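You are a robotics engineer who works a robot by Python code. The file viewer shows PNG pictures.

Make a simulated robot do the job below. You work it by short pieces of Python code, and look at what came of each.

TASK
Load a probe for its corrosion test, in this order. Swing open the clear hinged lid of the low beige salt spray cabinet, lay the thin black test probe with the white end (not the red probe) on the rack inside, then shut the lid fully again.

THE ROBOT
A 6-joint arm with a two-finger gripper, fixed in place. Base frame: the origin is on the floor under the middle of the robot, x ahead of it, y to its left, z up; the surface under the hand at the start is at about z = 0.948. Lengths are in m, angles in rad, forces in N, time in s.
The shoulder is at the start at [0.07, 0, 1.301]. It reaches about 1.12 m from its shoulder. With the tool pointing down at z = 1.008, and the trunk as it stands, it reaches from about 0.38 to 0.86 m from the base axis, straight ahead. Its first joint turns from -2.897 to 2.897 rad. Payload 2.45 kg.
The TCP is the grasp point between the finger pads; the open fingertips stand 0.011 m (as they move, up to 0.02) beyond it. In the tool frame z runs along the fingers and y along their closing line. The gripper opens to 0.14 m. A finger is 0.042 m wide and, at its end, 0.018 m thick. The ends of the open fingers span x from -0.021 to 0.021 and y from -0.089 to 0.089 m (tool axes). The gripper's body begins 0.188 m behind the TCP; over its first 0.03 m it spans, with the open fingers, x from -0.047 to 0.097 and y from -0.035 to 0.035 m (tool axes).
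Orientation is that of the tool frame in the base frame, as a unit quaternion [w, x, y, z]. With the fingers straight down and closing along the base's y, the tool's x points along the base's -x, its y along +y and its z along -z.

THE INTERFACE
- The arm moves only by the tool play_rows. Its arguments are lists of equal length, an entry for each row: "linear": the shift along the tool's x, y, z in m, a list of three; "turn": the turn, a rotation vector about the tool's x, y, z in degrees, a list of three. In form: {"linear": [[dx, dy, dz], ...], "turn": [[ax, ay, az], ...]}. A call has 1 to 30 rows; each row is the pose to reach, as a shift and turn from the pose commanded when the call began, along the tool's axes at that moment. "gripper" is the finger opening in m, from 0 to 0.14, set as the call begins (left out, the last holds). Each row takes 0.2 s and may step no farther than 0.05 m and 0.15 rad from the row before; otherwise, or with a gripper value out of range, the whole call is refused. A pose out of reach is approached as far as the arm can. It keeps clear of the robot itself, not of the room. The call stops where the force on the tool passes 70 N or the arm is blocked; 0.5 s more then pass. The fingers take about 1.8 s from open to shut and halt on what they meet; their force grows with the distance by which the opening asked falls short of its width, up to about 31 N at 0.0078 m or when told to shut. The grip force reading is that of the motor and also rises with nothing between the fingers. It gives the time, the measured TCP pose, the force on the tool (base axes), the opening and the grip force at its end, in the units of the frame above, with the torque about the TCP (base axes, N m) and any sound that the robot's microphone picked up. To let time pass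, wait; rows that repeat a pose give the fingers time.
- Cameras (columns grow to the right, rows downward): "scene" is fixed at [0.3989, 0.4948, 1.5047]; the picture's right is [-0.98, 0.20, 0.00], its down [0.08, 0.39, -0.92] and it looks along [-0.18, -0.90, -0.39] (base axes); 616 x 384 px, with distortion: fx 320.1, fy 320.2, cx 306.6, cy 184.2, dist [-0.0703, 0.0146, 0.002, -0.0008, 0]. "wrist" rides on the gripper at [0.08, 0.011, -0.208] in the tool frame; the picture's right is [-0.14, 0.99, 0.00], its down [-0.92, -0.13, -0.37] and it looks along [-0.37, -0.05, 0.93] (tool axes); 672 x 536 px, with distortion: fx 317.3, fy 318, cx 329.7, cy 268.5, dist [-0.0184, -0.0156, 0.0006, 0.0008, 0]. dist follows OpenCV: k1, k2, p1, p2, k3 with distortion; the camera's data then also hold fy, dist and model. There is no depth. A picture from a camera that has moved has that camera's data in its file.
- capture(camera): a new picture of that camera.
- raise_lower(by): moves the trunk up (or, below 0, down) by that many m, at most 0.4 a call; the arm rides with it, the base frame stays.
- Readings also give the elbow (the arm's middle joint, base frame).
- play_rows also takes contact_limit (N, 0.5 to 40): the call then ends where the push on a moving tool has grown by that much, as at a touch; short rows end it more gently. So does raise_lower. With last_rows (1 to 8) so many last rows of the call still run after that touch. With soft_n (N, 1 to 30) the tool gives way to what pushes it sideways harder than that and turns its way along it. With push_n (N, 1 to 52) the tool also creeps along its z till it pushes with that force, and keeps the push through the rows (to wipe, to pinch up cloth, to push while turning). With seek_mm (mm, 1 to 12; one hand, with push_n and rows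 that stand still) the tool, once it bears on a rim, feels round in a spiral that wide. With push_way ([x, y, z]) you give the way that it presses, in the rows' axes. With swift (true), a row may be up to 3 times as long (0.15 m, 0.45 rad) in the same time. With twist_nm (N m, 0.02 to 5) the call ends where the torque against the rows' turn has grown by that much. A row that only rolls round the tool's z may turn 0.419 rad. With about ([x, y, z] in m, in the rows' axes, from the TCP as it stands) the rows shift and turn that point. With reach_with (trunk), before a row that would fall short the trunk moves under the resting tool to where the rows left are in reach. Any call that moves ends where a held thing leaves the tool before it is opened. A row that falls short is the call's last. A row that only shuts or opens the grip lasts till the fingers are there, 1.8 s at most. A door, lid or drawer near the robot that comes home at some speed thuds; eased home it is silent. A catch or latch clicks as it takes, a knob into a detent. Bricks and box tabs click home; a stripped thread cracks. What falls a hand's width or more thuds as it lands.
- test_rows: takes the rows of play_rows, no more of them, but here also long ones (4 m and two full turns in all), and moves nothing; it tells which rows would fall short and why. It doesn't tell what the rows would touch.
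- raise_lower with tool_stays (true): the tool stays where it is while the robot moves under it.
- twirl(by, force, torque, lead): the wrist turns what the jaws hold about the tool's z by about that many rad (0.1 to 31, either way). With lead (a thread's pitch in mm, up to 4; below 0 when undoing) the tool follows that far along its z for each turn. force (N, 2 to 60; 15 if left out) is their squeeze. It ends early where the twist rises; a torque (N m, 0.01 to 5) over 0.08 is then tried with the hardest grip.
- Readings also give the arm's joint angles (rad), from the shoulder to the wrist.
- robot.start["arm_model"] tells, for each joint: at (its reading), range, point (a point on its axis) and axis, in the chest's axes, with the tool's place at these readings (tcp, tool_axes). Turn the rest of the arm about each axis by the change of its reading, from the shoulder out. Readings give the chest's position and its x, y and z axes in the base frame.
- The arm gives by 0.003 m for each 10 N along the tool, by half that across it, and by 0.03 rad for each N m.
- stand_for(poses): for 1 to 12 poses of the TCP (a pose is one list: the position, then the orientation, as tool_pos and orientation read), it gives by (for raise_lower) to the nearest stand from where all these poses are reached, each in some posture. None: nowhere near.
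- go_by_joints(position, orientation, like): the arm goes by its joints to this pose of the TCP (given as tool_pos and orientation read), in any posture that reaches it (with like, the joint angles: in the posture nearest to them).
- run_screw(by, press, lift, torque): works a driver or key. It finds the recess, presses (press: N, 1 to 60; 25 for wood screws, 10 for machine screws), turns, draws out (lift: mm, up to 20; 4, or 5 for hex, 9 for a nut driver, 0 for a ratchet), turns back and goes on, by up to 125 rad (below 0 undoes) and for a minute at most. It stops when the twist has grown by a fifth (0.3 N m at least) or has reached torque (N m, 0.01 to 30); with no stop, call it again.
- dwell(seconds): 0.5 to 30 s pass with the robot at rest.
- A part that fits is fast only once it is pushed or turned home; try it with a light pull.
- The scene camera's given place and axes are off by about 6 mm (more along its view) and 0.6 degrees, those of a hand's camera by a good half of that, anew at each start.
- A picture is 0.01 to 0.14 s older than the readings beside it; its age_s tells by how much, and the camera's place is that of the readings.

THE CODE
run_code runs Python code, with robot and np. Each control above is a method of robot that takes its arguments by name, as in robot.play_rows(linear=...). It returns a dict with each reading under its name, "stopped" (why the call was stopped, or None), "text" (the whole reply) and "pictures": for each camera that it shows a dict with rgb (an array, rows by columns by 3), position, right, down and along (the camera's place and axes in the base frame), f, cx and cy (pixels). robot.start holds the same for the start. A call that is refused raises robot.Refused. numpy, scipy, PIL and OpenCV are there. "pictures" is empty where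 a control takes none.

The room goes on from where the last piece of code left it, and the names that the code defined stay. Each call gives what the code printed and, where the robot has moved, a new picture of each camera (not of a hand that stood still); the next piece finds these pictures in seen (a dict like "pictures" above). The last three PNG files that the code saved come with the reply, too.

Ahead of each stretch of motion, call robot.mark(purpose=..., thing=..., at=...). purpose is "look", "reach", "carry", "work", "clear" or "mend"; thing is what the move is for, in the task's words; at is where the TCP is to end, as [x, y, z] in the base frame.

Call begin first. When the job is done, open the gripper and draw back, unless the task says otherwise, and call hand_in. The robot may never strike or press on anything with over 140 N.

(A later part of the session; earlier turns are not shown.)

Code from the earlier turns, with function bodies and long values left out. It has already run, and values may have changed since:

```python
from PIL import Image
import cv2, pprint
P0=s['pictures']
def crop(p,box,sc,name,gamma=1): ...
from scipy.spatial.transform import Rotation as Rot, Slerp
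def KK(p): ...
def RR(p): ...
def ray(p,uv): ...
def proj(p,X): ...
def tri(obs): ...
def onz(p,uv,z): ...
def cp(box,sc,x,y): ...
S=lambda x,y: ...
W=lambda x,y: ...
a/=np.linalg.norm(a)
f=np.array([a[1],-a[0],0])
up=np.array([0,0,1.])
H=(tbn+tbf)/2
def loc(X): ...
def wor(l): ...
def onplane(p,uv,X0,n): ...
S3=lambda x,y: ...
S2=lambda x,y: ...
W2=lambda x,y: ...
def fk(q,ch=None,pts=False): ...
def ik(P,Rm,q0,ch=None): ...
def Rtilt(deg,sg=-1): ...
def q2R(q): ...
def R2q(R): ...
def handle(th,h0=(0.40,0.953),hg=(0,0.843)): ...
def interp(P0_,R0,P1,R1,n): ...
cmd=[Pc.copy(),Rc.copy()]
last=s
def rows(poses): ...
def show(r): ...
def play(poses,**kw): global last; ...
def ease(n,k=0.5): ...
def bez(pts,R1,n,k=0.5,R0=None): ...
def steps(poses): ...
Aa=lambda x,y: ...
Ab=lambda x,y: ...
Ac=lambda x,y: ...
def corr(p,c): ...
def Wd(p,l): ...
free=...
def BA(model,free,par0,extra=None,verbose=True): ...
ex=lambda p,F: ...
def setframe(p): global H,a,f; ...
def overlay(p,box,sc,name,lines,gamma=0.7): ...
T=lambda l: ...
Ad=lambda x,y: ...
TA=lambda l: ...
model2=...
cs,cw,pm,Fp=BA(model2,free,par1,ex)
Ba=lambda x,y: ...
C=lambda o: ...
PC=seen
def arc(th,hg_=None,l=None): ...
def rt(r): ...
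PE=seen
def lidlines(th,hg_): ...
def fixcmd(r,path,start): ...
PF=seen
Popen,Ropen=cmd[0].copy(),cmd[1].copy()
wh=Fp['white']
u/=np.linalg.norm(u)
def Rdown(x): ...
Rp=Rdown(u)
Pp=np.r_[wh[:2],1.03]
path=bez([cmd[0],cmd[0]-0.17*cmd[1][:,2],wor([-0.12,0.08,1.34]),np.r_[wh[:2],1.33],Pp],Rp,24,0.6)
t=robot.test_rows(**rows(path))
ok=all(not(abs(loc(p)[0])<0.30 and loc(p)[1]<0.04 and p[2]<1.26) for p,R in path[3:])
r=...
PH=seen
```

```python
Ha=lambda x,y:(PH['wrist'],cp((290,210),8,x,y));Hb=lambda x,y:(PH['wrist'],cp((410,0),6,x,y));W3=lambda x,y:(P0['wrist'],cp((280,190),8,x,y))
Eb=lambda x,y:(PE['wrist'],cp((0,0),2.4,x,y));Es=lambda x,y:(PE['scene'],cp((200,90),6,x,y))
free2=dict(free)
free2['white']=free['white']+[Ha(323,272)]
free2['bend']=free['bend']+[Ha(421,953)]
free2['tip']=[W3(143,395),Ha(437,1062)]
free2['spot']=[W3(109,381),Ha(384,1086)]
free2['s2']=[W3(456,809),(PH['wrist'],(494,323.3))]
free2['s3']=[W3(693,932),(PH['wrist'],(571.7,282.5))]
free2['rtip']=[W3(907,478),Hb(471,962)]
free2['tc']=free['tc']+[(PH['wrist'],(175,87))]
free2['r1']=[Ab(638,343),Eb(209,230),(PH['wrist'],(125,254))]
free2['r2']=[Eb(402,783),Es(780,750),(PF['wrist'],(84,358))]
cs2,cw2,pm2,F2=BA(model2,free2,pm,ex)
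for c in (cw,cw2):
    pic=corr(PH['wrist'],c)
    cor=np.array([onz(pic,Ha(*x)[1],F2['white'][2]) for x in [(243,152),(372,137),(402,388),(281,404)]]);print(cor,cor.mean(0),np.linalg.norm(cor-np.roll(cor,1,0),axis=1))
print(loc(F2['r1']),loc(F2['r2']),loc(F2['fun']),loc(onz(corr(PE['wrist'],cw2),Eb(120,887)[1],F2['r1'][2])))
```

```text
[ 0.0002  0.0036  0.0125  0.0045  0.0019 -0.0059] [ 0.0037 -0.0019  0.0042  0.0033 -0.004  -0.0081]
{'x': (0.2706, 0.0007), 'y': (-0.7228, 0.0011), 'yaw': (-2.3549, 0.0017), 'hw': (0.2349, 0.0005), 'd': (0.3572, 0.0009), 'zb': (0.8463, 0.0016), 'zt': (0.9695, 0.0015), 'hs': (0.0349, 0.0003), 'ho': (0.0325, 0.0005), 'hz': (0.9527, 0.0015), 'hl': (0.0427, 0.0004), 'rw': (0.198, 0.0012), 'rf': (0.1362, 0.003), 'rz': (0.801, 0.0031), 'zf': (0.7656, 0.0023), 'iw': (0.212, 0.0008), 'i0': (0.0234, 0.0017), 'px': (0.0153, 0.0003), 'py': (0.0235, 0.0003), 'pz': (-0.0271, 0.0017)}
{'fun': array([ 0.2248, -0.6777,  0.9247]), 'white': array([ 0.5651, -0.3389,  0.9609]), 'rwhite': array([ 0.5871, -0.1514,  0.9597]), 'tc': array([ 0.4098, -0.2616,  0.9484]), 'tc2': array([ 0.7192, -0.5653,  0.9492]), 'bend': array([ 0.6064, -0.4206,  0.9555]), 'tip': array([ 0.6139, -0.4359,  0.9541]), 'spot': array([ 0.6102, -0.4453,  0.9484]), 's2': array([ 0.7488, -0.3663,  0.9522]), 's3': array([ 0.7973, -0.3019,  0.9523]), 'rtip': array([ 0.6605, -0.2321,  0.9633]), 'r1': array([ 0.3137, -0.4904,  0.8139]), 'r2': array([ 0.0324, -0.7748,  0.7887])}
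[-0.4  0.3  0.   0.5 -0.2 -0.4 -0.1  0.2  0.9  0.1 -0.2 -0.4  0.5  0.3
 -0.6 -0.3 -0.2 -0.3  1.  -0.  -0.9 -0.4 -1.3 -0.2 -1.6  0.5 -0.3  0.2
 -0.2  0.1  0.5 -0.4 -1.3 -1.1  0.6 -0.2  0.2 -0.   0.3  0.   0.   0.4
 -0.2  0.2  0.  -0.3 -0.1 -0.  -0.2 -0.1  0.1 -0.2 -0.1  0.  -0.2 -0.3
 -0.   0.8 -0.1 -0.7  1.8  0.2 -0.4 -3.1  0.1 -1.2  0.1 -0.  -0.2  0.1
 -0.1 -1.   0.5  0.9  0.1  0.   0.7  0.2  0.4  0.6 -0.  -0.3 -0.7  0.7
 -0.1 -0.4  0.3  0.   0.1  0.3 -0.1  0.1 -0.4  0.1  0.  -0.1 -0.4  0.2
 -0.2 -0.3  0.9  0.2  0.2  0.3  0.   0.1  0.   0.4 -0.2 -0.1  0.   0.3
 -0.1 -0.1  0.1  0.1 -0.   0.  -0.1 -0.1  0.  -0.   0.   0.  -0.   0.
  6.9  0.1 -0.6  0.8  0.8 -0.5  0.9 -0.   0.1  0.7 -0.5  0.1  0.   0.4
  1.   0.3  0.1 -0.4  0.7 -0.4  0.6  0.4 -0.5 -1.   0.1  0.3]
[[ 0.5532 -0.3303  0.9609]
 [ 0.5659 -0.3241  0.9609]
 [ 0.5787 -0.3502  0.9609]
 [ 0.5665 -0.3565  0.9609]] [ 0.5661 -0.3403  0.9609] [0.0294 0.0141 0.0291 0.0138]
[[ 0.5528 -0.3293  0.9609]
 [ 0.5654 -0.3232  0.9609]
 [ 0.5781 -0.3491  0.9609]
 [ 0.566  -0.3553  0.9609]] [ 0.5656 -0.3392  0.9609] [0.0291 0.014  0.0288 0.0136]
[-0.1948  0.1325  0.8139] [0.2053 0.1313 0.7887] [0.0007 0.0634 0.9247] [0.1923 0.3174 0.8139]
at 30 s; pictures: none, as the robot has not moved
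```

```python
free2['r1']=[Ab(638,343),Eb(209,230)]
cs2,cw2,pm2,F2=BA(model2,free2,pm,ex,False)
print(cw2,{k:F2[k] for k in('white','spot','s2','tip')},loc(F2['r1']),loc(F2['r2']),pm2['rz'])
pic=corr(PH['wrist'],cw2)
wc=np.mean([onz(pic,Ha(*x)[1],0.961) for x in [(243,152),(372,137),(402,388),(281,404)]],0)
u=wc-F2['tip'];u[2]=0;u/=np.linalg.norm(u);Rp=Rdown(u)
G=wc-0.003*u;print(G,u)
zs=[1.015,1.0,0.987,0.977,0.974,0.972,0.9705,0.969,0.9678,0.9666,0.9655]
st=tuple(cmd)
path=[(np.r_[G[:2] if i else (G[:2]+cmd[0][:2])/2,z],Rp) for i,z in enumerate(zs)]
r=play(path,contact_limit=3)
```

```text
[ 0.0038 -0.0017  0.0027  0.0027 -0.0045 -0.0072] {'white': array([ 0.5652, -0.339 ,  0.9614]), 'spot': array([ 0.6102, -0.4457,  0.9493]), 's2': array([ 0.7493, -0.3667,  0.9528]), 'tip': array([ 0.614 , -0.4362,  0.9549])} [-0.199   0.1321  0.7991] [0.2048 0.1324 0.7898] 0.8013890410685423
[ 0.567  -0.3421  0.961 ] [-0.447   0.8945  0.    ]
t 34.6 stop stopped in row 11: the force on the tool changed by as much as was asked; the commanded pose now lies on the row's line, as far along as the tool got P [ 0.5694 -0.3444  0.968 ] loc [-0.4786  0.0542  0.968 ] F(a,f,z) [-0.1  0.3 -0.3] M [ 0.01 -0.01  0.  ] w 0.0337 g 0.1 q [0.606, 0.813, 0.0, 1.635, 0.003, 0.691, 0.499]
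   > joints allow a turn about the tool's z of: [2.443, -3.491]
   > stopped in row 11: the force on the tool changed by as much as was asked; the commanded pose now lies on the row's line, as far along as the tool got
   err [ 0.0024 -0.0023  0.0025] [-0.0603 -0.0975 -0.0524]
at 35 s; pictures: scene, wrist
```

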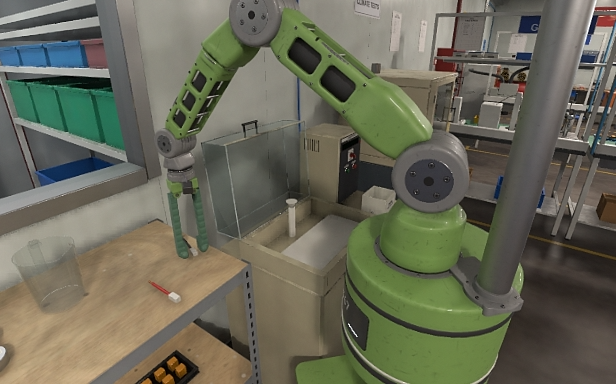

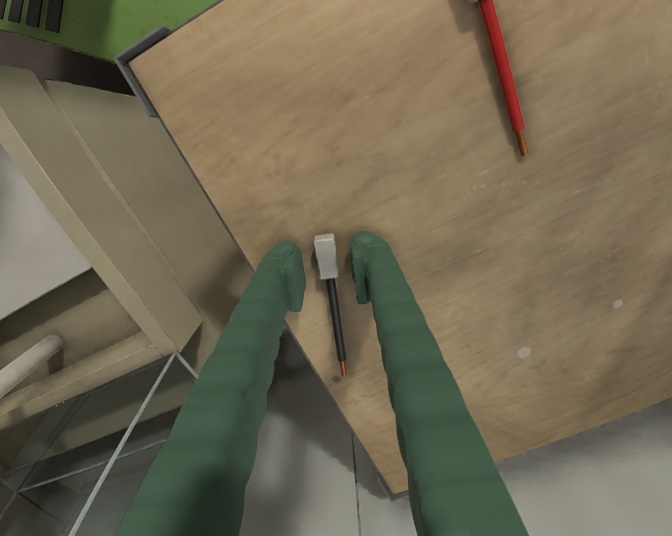

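```python
PI=seen
Pq=cmd[0]+cmd[1]@np.array([0.003,-0.001,-0.0005])
r=play([(Pq,cmd[1])]*5,gripper=0.007)
```

```text
t 36.2 stop None P [ 0.5675 -0.3418  0.9685] loc [-0.4791  0.0574  0.9685] F(a,f,z) [ 0.  -0.3 -0.4] M [0.04 0.   0.  ] w 0.0141 g 18.6 q [0.604, 0.806, 0.0, 1.648, 0.002, 0.686, 0.501]
   > mean force: [0.03, -0.28, 0.49]
   > joints allow a turn about the tool's z of: [2.443, -3.491]
   err [0.0003 0.0004 0.    ] [ 0.0975 -0.0603  0.0001]
at 36 s; pictures: scene, wrist
```

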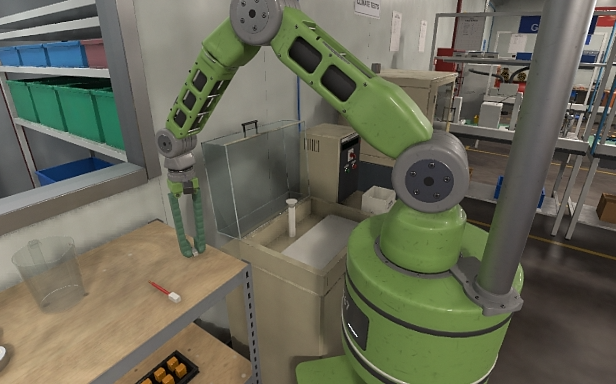

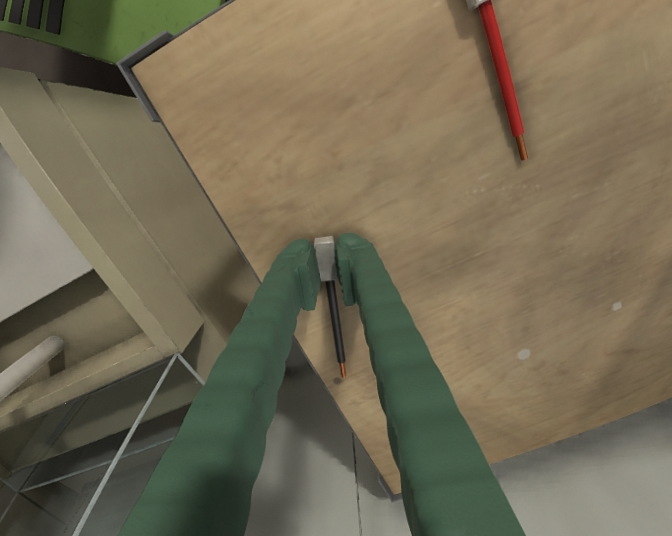

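```python
PJ=seen;Ppick=np.array(last['tool_pos']);Rpick=q2R(last['orientation'])
Rr=Rdown(-a);Pr=wor([-0.045,0.228,0.85])
path=bez([cmd[0],cmd[0]+0.17*up,wor([-0.36,0.27,1.08]),wor([-0.045,0.228,1.10]),wor([-0.045,0.228,1.0]),Pr],Rr,24,0.7)
# hold the turn back until the probe is off the table
sl=Slerp([0,1],Rot.from_matrix([cmd[1],Rr]))
path=[(p,sl((lambda v:3*v*v-2*v**3)(np.clip((i-1)/19,0,1))).as_matrix()) for i,(p,_) in enumerate(path)]
print(steps(path))
for p,R in path: print(loc(p),loc(p+R@[-0.11,0,0.015]))
t=robot.test_rows(**rows(path+[(wor([-0.045,0.228,0.80]),Rr)]));print(t['text'])
if 'every row' in t['text']:
    robot.mark(purpose="carry",thing="thin black test probe, onto the rack inside the cabinet",at=wor([-0.045,0.228,0.818]).tolist())
    r=play(path)
```

```text
(np.float64(0.044742491360638306), 0.09823172249260707)
[-0.4783  0.0579  0.9816] [-0.4431 -0.0463  0.9667]
[-0.4768  0.0603  0.9982] [-0.4416 -0.0439  0.9834]
[-0.473   0.0657  1.0164] [-0.4368 -0.0382  1.0016]
[-0.4658  0.0749  1.0343] [-0.4266 -0.0279  1.0195]
[-0.4539  0.088   1.0506] [-0.4102 -0.013   1.0357]
[-0.4365  0.1046  1.064 ] [-0.3869  0.0063  1.0492]
[-0.413   0.1236  1.0741] [-0.3565  0.0291  1.0593]
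[-0.3833  0.1437  1.0807] [-0.3194  0.0541  1.0658]
[-0.3481  0.1634  1.0836] [-0.2766  0.0798  1.0688]
[-0.3087  0.1815  1.0831] [-0.2297  0.105   1.0682]
[-0.2669  0.1969  1.0793] [-0.1808  0.1284  1.0644]
[-0.2247  0.2091  1.0722] [-0.1323  0.1494  1.0573]
[-0.1845  0.218   1.0619] [-0.0867  0.1675  1.047 ]
[-0.148   0.2238  1.0485] [-0.0459  0.1828  1.0336]
[-0.1168  0.2272  1.0321] [-0.0115  0.1953  1.0172]
[-0.0918  0.2287  1.0129] [0.0157 0.2054 0.998 ]
[-0.0731  0.2291  0.9914] [0.0358 0.2135 0.9765]
[-0.0603  0.2289  0.9683] [0.0493 0.2198 0.9533]
[-0.0523  0.2286  0.9443] [0.0576 0.2243 0.9293]
[-0.0479  0.2283  0.9206] [0.0621 0.2272 0.9056]
[-0.0459  0.2281  0.8982] [0.0641 0.2281 0.8832]
[-0.0452  0.228   0.8783] [0.0648 0.228  0.8633]
[-0.045   0.228   0.8619] [0.065  0.228  0.8469]
[-0.045  0.228  0.85 ] [0.065 0.228 0.835]
every row is in reach
t 41.4 stop None P [ 0.1403 -0.5307  0.8498] loc [-0.0439  0.227   0.8498] F(a,f,z) [0.4 0.3 0.2] M [-0.01  0.02  0.01] w 0.0141 g 18.1 q [1.438, 0.942, 0.0, 1.829, 0.003, 0.374, 0.908]
   > joints allow a turn about the tool's z of: [2.094, -3.84]
   err [-0.0001 -0.0015 -0.0002] [ 0.2997 -0.1237  0.2913]
at 41 s; pictures: scene, wrist
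```

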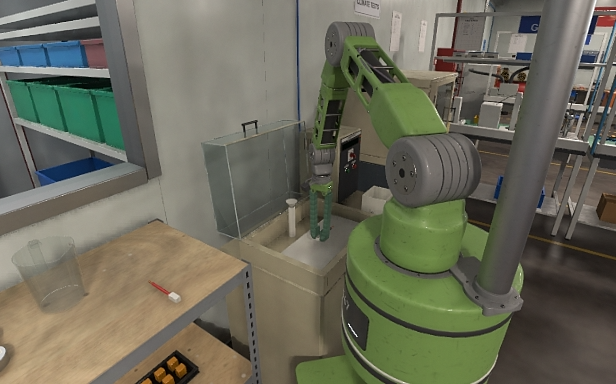

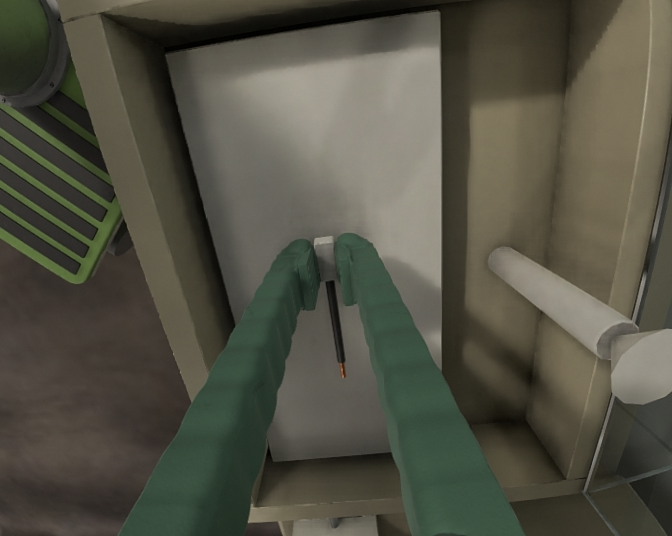

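```python
PK=seen
C2=lambda o:(corr(o[0],cs2 if o[0]['f']>319 else cw2),o[1])
zz=[]
for o in ([Ab(638,343),Eb(209,230),(PK['wrist'],(439.5,11))],[Eb(120,887),(PK['wrist'],(273,461.5))]):
    X,e=tri([C2(k) for k in o]);print(loc(X),e);zz.append(X[2])
zr=float(np.mean(zz));print(zr)
if 0.785<zr<0.808:
    zc=zr+0.0205
    zs=list(np.linspace(0.85,zc+0.005,4)[1:])+list(zc+0.005-0.0016*np.arange(1,10))
    path=[(np.r_[cmd[0][:2],z],cmd[1]) for z in zs]
    r=play(path,contact_limit=2.5)
```

```text
[-0.1987  0.1312  0.7986] [array([0.2, 0.1]), array([0.8, 0.4]), array([-1.5, -1.2])]
[0.1961 0.3208 0.8053] [array([ 0.6, -0.2]), array([-0.7,  0.1])]
0.8019453032865801
t 43.8 stop stopped in row 8: the force on the tool changed by as much as was asked; the commanded pose now lies on the row's line, as far along as the tool got P [ 0.141  -0.5294  0.822 ] loc [-0.0453  0.2274  0.822 ] F(a,f,z) [ 0.4 -0.3  1. ] M [ 0.02  0.05 -0.02] w 0.0141 g 18.1 q [1.438, 1.004, 0.0, 1.805, 0.002, 0.337, 0.909]
   > joints allow a turn about the tool's z of: [2.094, -3.84]
   > stopped in row 8: the force on the tool changed by as much as was asked; the commanded pose now lies on the row's line, as far along as the tool got
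   err [ 0.0006 -0.0002  0.009 ] [ 0.1499 -0.0619  0.2913]
at 44 s; pictures: scene, wrist
```

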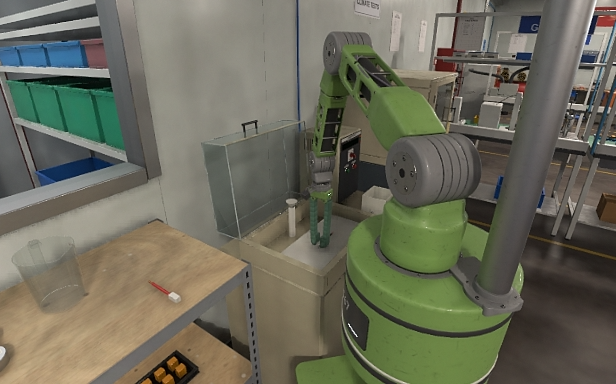

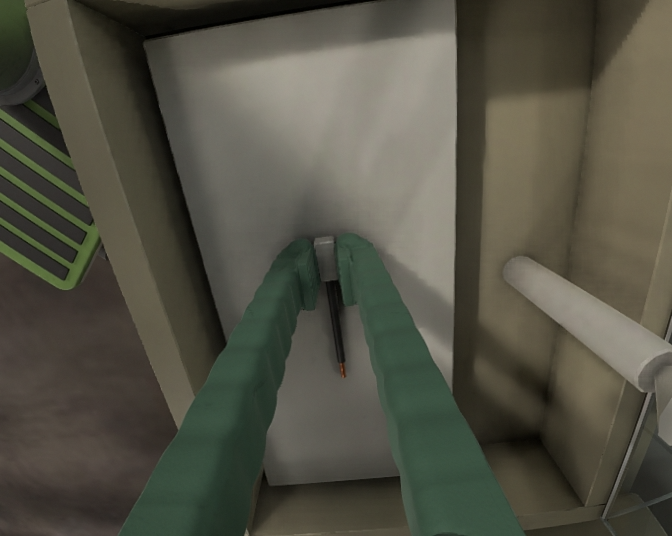

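```python
robot.mark(purpose="clear",thing="thin black test probe on the rack",at=(cmd[0]+0.15*up).tolist())
r=play([tuple(cmd)],gripper=0.034)
Ppre=Popen-0.035*Ropen[:,2]
path=bez([cmd[0],cmd[0]+0.25*up,wor([-0.01,0.18,1.33]),Popen-0.16*Ropen[:,2],Ppre],Ropen,23,0.8)
sl=Slerp([0,1],Rot.from_matrix([cmd[1],Ropen]))
path=[(p,sl((lambda v:3*v*v-2*v**3)(np.clip((i-1)/17,0,1))).as_matrix()) for i,(p,_) in enumerate(path)]
print(steps(path))
for p,R in path: print(loc(p))
t=robot.test_rows(**rows(path));print(t['text'])
ok=all(not(loc(p)[1]<0.04 and p[2]<1.255) for p,R in path);print(ok)
if ok and 'every row' in t['text'] and r['width']>0.03:
    robot.mark(purpose="reach",thing="handle of the clear hinged lid",at=Popen.tolist())
    r=play(path)
```

```text
t 44.8 stop None P [ 0.141  -0.5294  0.822 ] loc [-0.0453  0.2274  0.822 ] F(a,f,z) [-0.4  0.8  0. ] M [-0.01 -0.01  0.02] w 0.0338 g 0.1 q [1.438, 1.004, 0.0, 1.805, 0.002, 0.337, 0.909]
   > mean force: [-0.26, 0.09, 0.09]
   > joints allow a turn about the tool's z of: [2.094, -3.84]
   err [0. 0. 0.] [0. 0. 0.]
(np.float64(0.048474736853602124), 0.04735053127755887)
[-0.0452  0.2274  0.8351]
[-0.045   0.227   0.8565]
[-0.0445  0.2261  0.8853]
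[-0.0434  0.2241  0.9206]
[-0.0418  0.2204  0.961 ]
[-0.0394  0.2144  1.0052]
[-0.0363  0.2053  1.0515]
[-0.0327  0.1925  1.0981]
[-0.0287  0.1758  1.1433]
[-0.0244  0.1551  1.1853]
[-0.0201  0.1305  1.2226]
[-0.016   0.1026  1.254 ]
[-0.0123  0.0725  1.2786]
[-0.0091  0.0413  1.2962]
[-0.0064  0.0104  1.3067]
[-0.0043 -0.0188  1.3108]
[-0.0027 -0.0453  1.3093]
[-0.0017 -0.0679  1.3035]
[-0.001  -0.0864  1.2948]
[-0.0006 -0.1005  1.2847]
[-0.0004 -0.1105  1.2749]
[-0.0003 -0.1169  1.2666]
[-0.0003 -0.1205  1.2611]
every row is in reach
True
t 49.9 stop None P [ 0.3537 -0.8075  1.259 ] loc [ 0.0018 -0.1195  1.259 ] F(a,f,z) [-0.   0.6  0.3] M [-0.01 -0.01 -0.01] w 0.0338 g 0.0 q [1.332, 0.806, 0.0, 0.932, 0.326, 0.962, 0.899]
   > joints allow a turn about the tool's z of: [2.094, -3.84]
   err [-0.0022 -0.0009 -0.0021] [ 0.2553  0.0402 -0.2233]
at 50 s; pictures: scene, wrist
```

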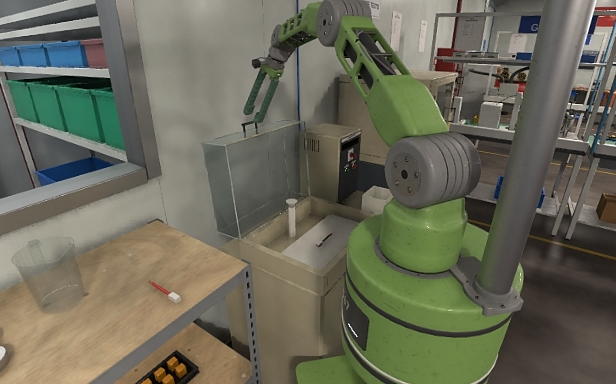

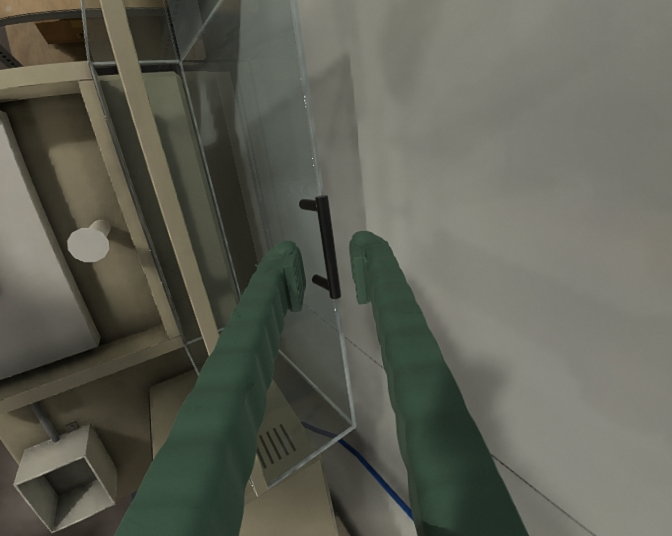

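```python
PL=seen
crop(PL['scene'],(230,180,380,290),8,'a.png',0.8)
cmd[:]=[np.array(last['tool_pos']),q2R(last['orientation'])]
hg=(0,0.84)
ang=np.radians(109.55)
Pz=wor([0.0003,0.4112*np.cos(ang),0.84+0.4112*np.sin(ang)])
r=play(bez([cmd[0],Pz],Ropen,4,0.7));rt(r)
if np.linalg.norm(np.array(r['tool_pos'])-Pz)<0.004 and not r['stopped']:
    r=play([tuple(cmd)],gripper=0.0);rt(r)
```

```text
t 51.1 stop None P [ 0.3691 -0.8204  1.2286] loc [ 0.0001 -0.1395  1.2286] F(a,f,z) [ 0.3 -0.6  0.6] M [0.01 0.01 0.02] w 0.0338 g 0.0 q [1.316, 0.866, 0.0, 0.908, 0.333, 0.916, 0.895]
   > joints allow a turn about the tool's z of: [2.094, -3.84]
   err [ 0.0015 -0.0012  0.0011] [-0.1897 -0.1983  0.0473]
radius 0.4129 ang 109.8 Frad 0.8 Ftan 0.3
t 52.2 stop None P [ 0.3691 -0.8203  1.2289] loc [ 0.     -0.1395  1.2289] F(a,f,z) [ 0.2 -0.8  0.4] M [ 0.03  0.01 -0.02] w 0.009 g 30.5 q [1.316, 0.866, 0.0, 0.908, 0.333, 0.916, 0.895]
   > mean force: [0.05, -0.27, 0.1]
   > joints allow a turn about the tool's z of: [2.094, -3.84]
   err [ 0.0015 -0.0011  0.0014] [-0.2802 -0.2688 -0.0663]
radius 0.4132 ang 109.7 Frad 0.6 Ftan 0.6
at 52 s; pictures: scene, wrist, a.png
```

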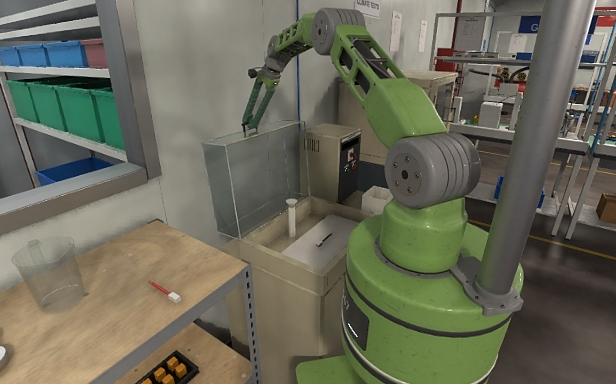

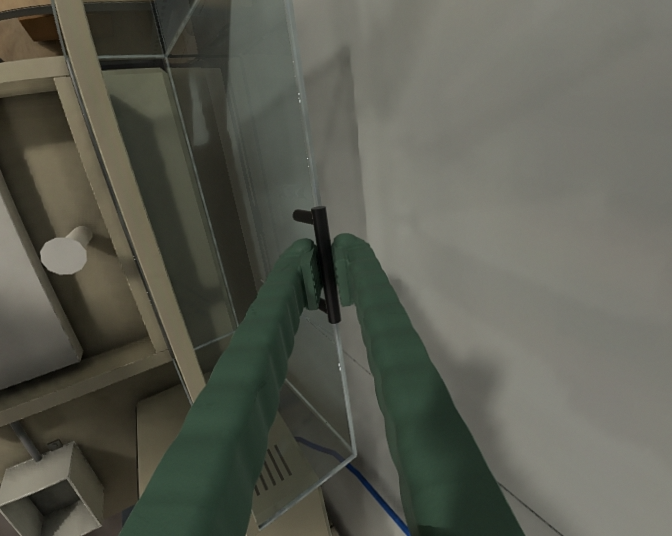

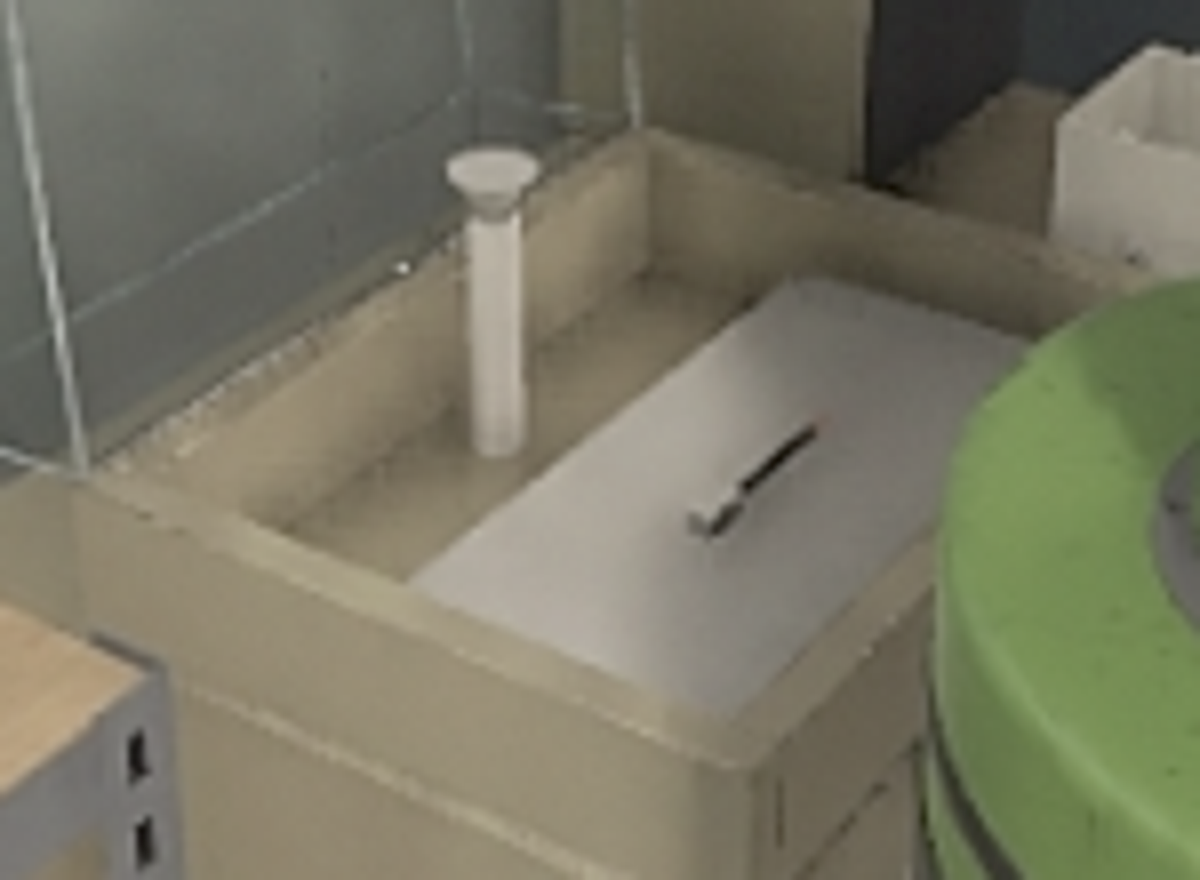

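```python
cmd[:]=[np.array(last['tool_pos']),q2R(last['orientation'])]
hg=(0,0.846);l=loc(cmd[0]);r0=np.hypot(l[1],l[2]-.846);a0=np.degrees(np.arctan2(l[2]-.846,l[1]));aend=15.67
slc=Slerp([0,1.1],Rot.from_matrix([cmd[1],Rtilt(49.7)]))
def carc(an):
    u=(a0-an)/(a0-aend);R=r0+0.002*u
    return (wor([l[0],R*np.cos(np.radians(an)),.846+R*np.sin(np.radians(an))]),slc(u).as_matrix())
path=[carc(a0+(aend+2.5-a0)*u) for u in ease(30,0.75)]
print(r0,a0,steps(path))
robot.mark(purpose="work",thing="clear hinged lid (shut it)",at=carc(aend)[0].tolist())
r=play(path);rt(r)
```

```text
0.40750909969524324 110.01368219237905 (np.float64(0.02997138247288514), 0.013147874990629966)
t 58.6 stop None P [-0.0002 -0.4501  0.9734] loc [-0.0019  0.3834  0.9734] F(a,f,z) [ -4.1 -23.4  -7.8] M [ 0.11  0.34 -0.37] w 0.0065 g 30.5 q [2.271, 0.77, 0.0, 2.339, 1.627, 0.829, -1.527]
   > joints allow a turn about the tool's z of: [4.538, -1.396]
   err [ 0.0053 -0.0026 -0.0003] [-0.0666 -0.0092 -0.149 ]
radius 0.404 ang 18.4 Frad -24.7 Ftan -0.0
at 59 s; pictures: scene, wrist
```

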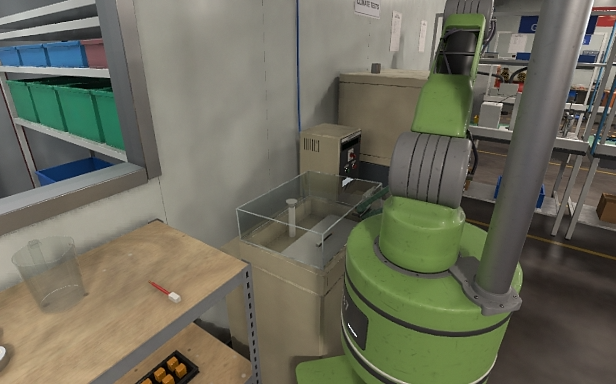

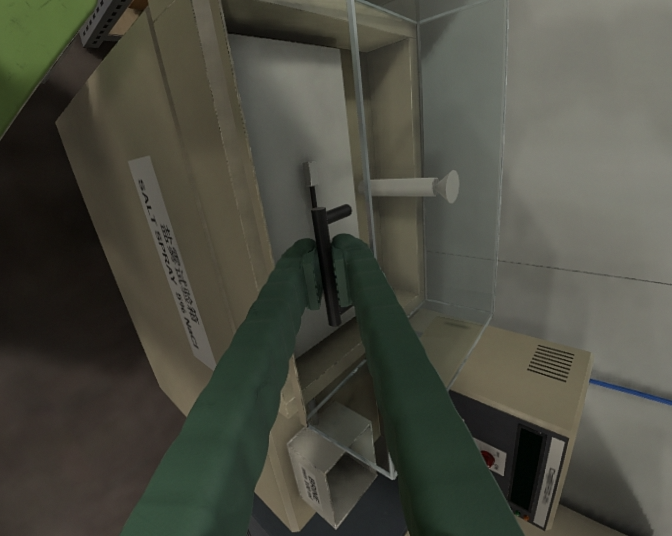

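```python
def carc2(an):
    u=(a0-an)/(a0-aend);R=r0-0.0022
    return (wor([l[0]-0.0008,R*np.cos(np.radians(an)),.846+R*np.sin(np.radians(an))]),slc(u).as_matrix())
p1=carc2(17.4);p1=((p1[0]+carc(17.4)[0])/2,p1[1])
r=play([p1,carc2(16.7)]);rt(r)
if not r['stopped']:
    start=tuple(cmd)
    path=[carc2(x) for x in [16.3]+list(np.arange(16.0,14.0,-0.22))]
    r=play(path,contact_limit=6);rt(r)
```

```text
t 59.2 stop None P [-0.0021 -0.4493  0.9632] loc [-0.0011  0.3853  0.9632] F(a,f,z) [ -4.7 -11.3  -3.2] M [ 0.15  0.12 -0.41] w 0.0065 g 30.6 q [2.279, 0.801, 0.0, 2.327, 1.63, 0.836, -1.552]
   > joints allow a turn about the tool's z of: [4.538, -1.396]
   err [ 0.0023 -0.0018  0.0007] [ 0.0819 -0.1275  0.0968]
radius 0.4028 ang 16.9 Frad -11.7 Ftan 0.2
t 61.5 stop stopped in row 9: the force on the tool changed by as much as was asked; the commanded pose now lies on the row's line, as far along as the tool got P [-0.0052 -0.447   0.9515] loc [-0.0006  0.3892  0.9515] F(a,f,z) [-1.1 -1.5 -0.2] M [ 0.   -0.25  0.25] w 0.0065 g 30.6 q [2.288, 0.838, 0.0, 2.318, 1.648, 0.843, -1.588]
   > joints allow a turn about the tool's z of: [4.538, -1.396]
   > stopped in row 9: the force on the tool changed by as much as was asked; the commanded pose now lies on the row's line, as far along as the tool got
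   err [ 0.0027 -0.003   0.0073] [ 0.064   0.1292 -0.0599]
radius 0.4032 ang 15.2 Frad -1.5 Ftan 0.2
at 61 s; pictures: scene, wrist
```

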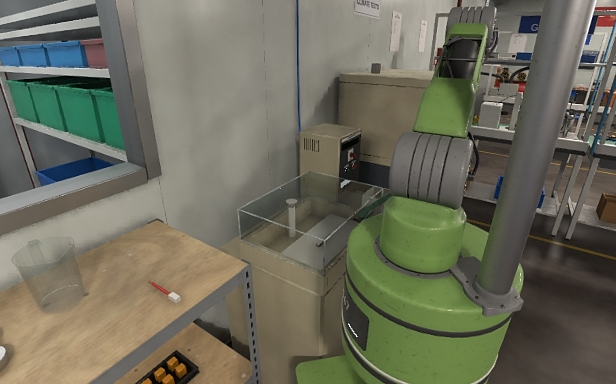

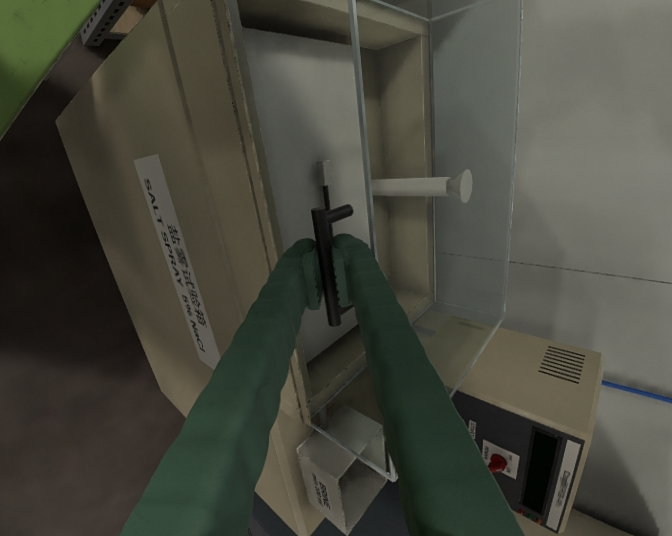

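```python
PM=seen
def rect(p):
    p2=corr(p,cw2);A_,Z_=np.meshgrid(np.linspace(-0.16,0.06,880),np.linspace(0.99,0.80,760))
    X=H+A_.reshape(-1,1)*a+0.358*f+Z_.reshape(-1,1)*up
    uv=proj(p2,X).reshape(760,880,2).astype(np.float32)
    return (255*(cv2.remap(p['rgb'],uv[...,0],uv[...,1],cv2.INTER_CUBIC)/255)**0.7).astype(np.uint8)
Image.fromarray(np.hstack([rect(PC['wrist'])[:,:640],rect(PM['wrist'])[:,:640][:,::-1]])).save('a.png')
im=np.hstack([P0['scene']['rgb'][160:290,230:350],PM['scene']['rgb'][160:290,230:350]])
Image.fromarray(im).resize((1440,780),Image.BICUBIC).save('b.png')
```

```text
at 61 s; pictures: a.png, b.png
```

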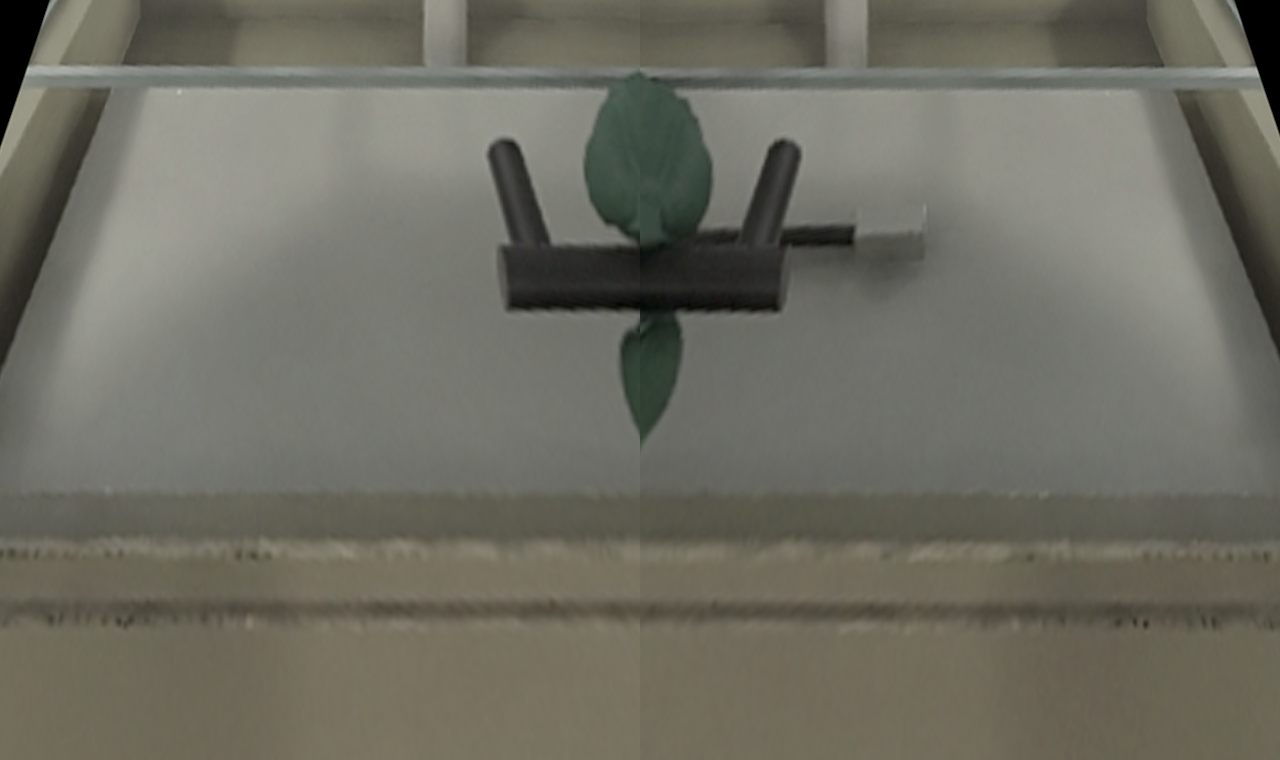

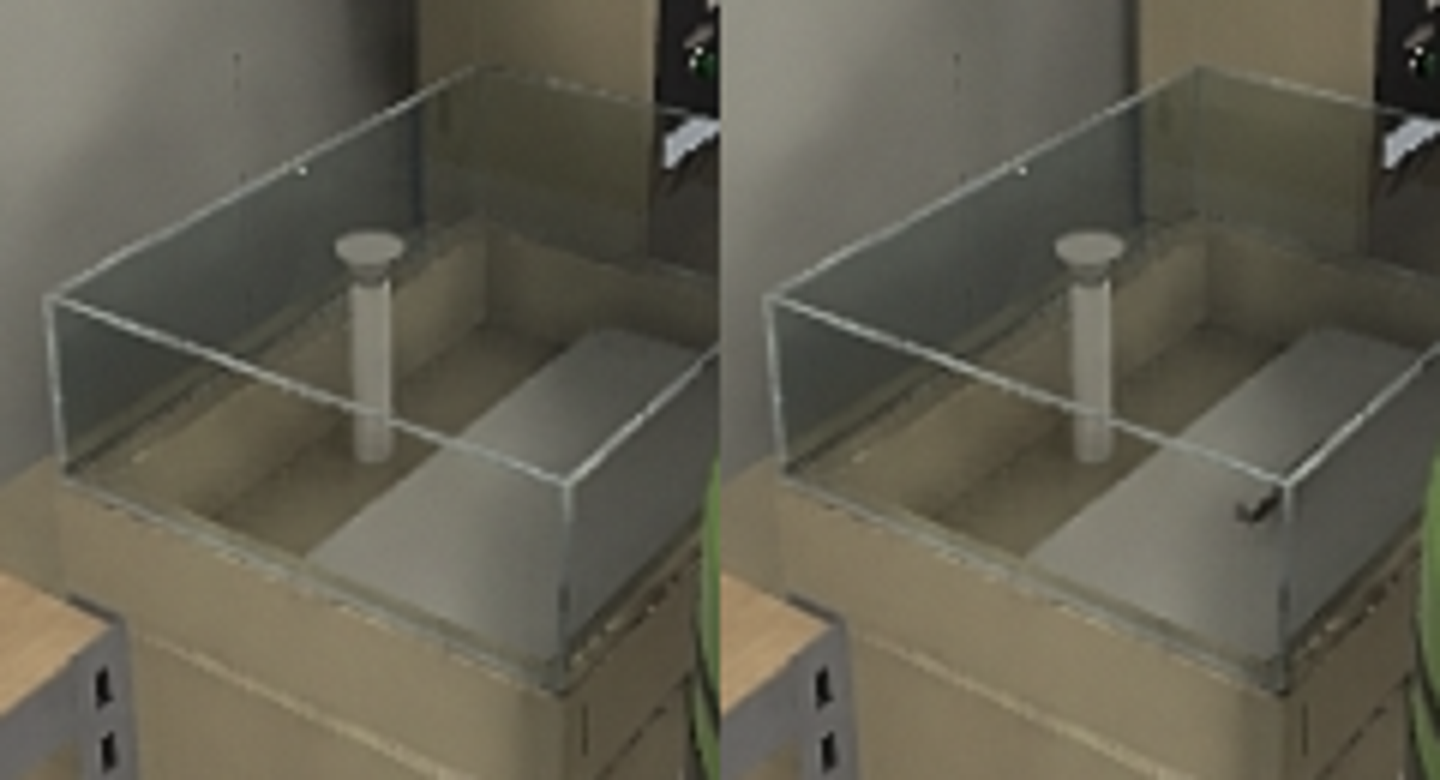

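```python
Pe=cmd[0]-0.10*cmd[1][:,2]+0.10*up
robot.mark(purpose="clear",thing="clear hinged lid",at=Pe.tolist())
r=play([tuple(cmd)],gripper=0.023)
if r['width']>0.019 and not r['stopped']:
    path=bez([cmd[0],cmd[0]-0.06*cmd[1][:,2],cmd[0]-0.10*cmd[1][:,2],Pe],cmd[1],10,0.7)
    t=robot.test_rows(**rows(path));print(t['text'],steps(path))
    if 'every row' in t['text']: r=play(path)
```

```text
t 62.4 stop None P [-0.0058 -0.4472  0.9514] loc [-0.      0.3894  0.9514] F(a,f,z) [-0.5  0.2 -0.5] M [ 0.   -0.03  0.01] w 0.0229 g 0.1 q [2.29, 0.838, 0.0, 2.318, 1.646, 0.843, -1.587]
   > mean force: [0.94, -0.14, -0.17]
   > joints allow a turn about the tool's z of: [4.538, -1.396]
   err [-0.0006 -0.0002 -0.0001] [0. 0. 0.]
every row is in reach (np.float64(0.024855982773201807), 6.798213166687281e-17)
t 64.8 stop None P [-0.0586 -0.3941  1.1193] loc [-0.0004  0.4643  1.1193] F(a,f,z) [-0.9  1.  -0.5] M [0.01 0.   0.01] w 0.0229 g 0.0 q [2.492, 0.379, 0.0, 2.372, 1.127, 0.953, -1.087]
   > joints allow a turn about the tool's z of: [4.014, -1.92]
   err [-0.0007  0.0002  0.0011] [ 0.1368 -0.0565  0.0611]
at 65 s; pictures: scene, wrist
```

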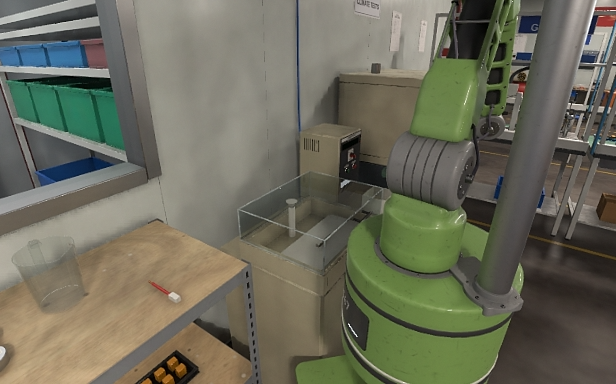

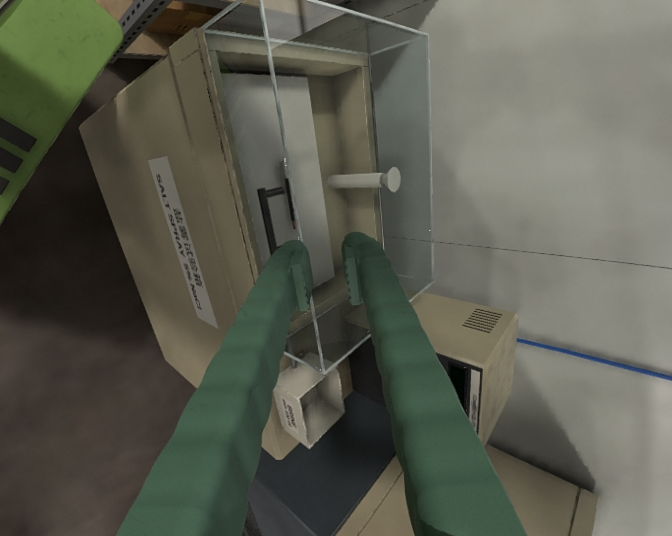

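```python
Image.fromarray(np.vstack([P0['scene']['rgb'][120:330,0:420],seen['scene']['rgb'][120:330,0:420]])).resize((1260,1260),Image.BICUBIC).save('b.png')
crop(seen['wrist'],(180,0,480,400),3,'a.png',0.8)
```

```text
at 65 s; pictures: b.png, a.png
```

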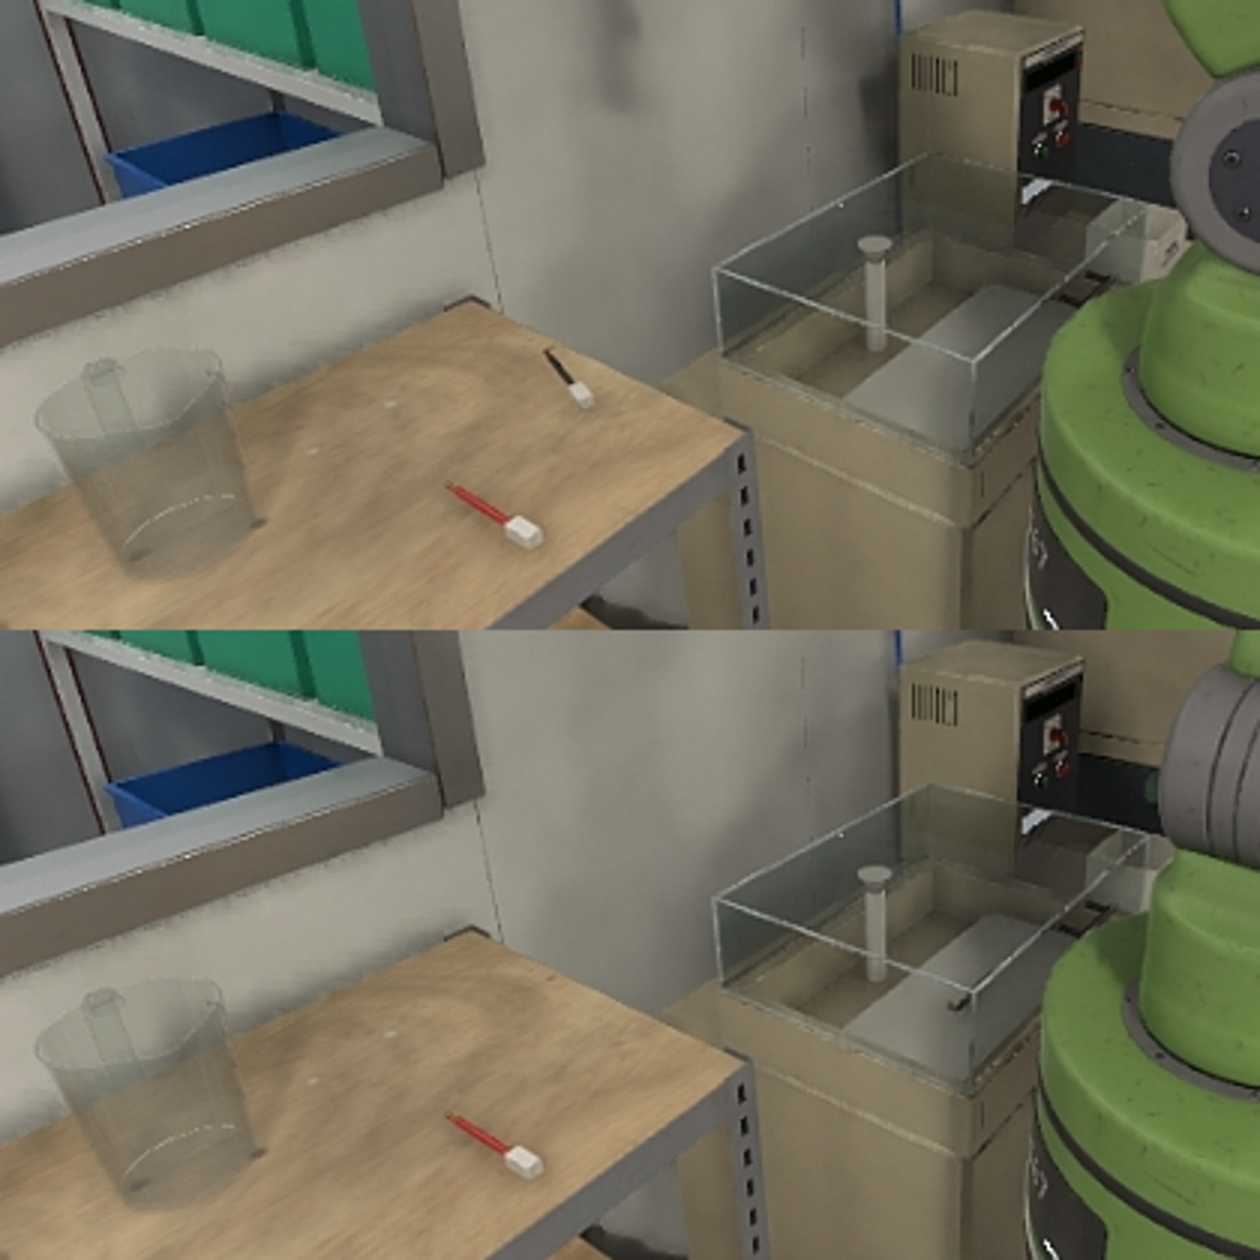

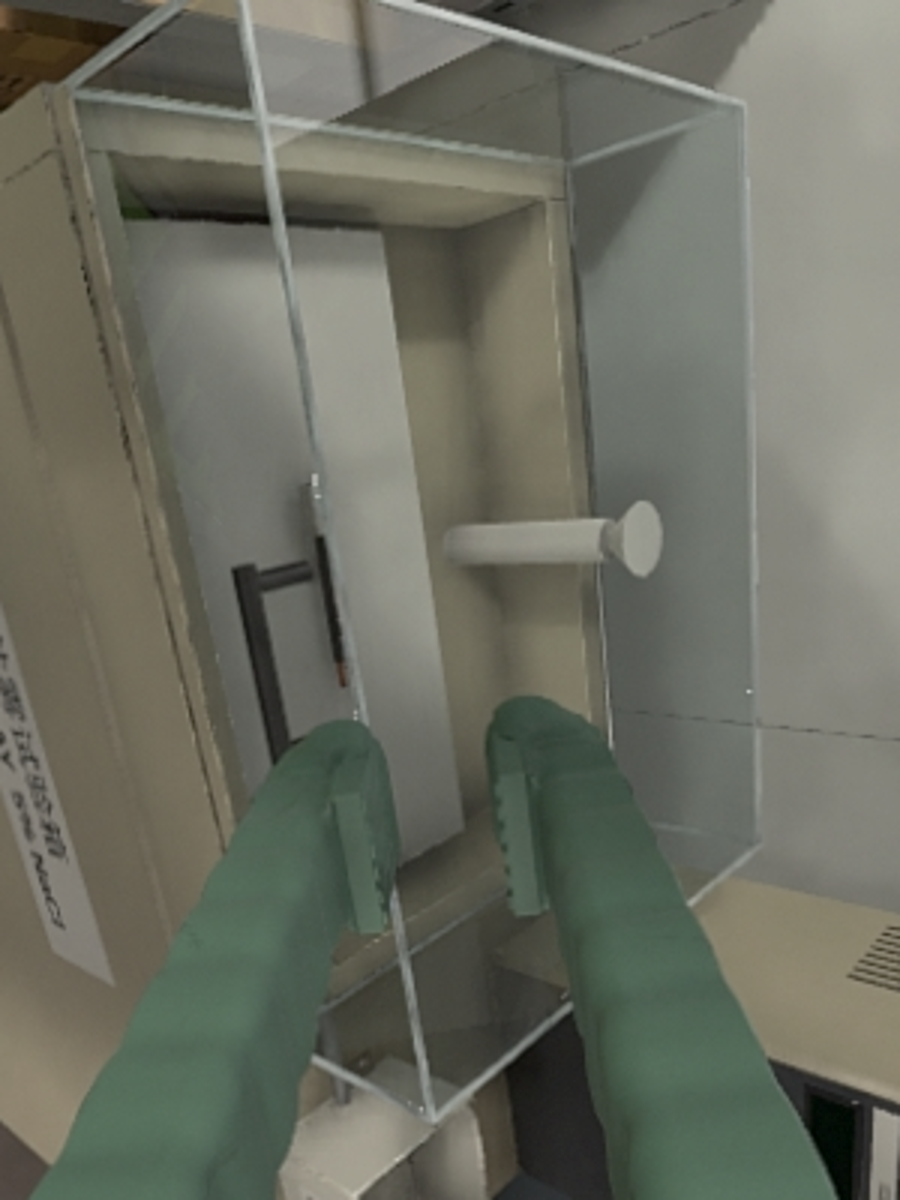

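```python
r=play([tuple(cmd)],gripper=0.14)
```

```text
t 66.8 stop None P [-0.0587 -0.3943  1.1191] loc [-0.0002  0.4643  1.1191] F(a,f,z) [-0.4  0.1  0.3] M [ 0.04  0.02 -0.01] w 0.1402 g 0.1 q [2.492, 0.38, 0.0, 2.37, 1.127, 0.955, -1.089]
   > mean force: [0.02, -0.13, -0.13]
   > joints allow a turn about the tool's z of: [4.014, -1.92]
   err [-0.0008  0.      0.0009] [ 0.1368 -0.0565  0.0611]
at 67 s; pictures: scene, wrist
```

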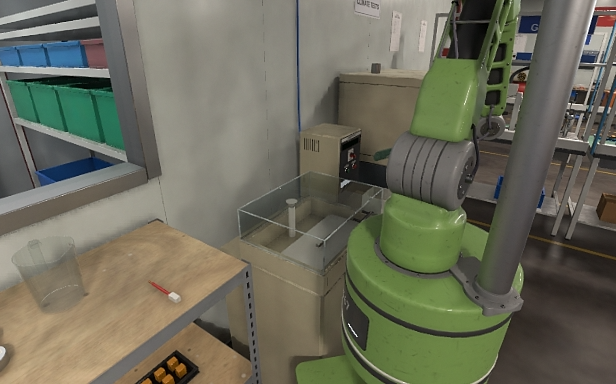

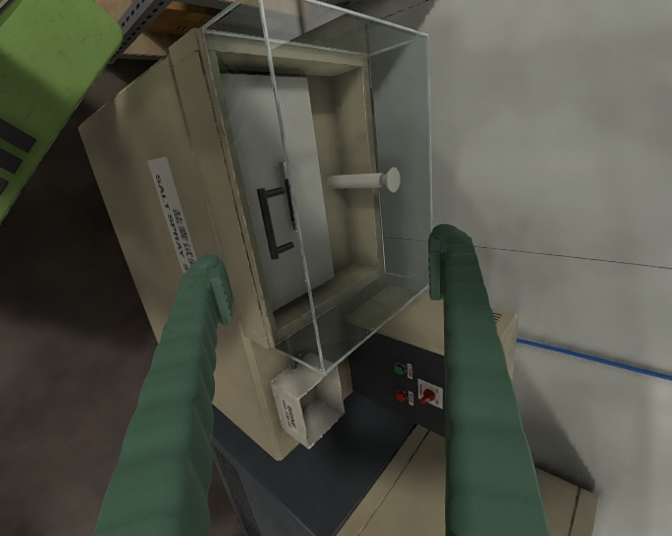

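Request:
hand_in()

```text
Handed in.
```

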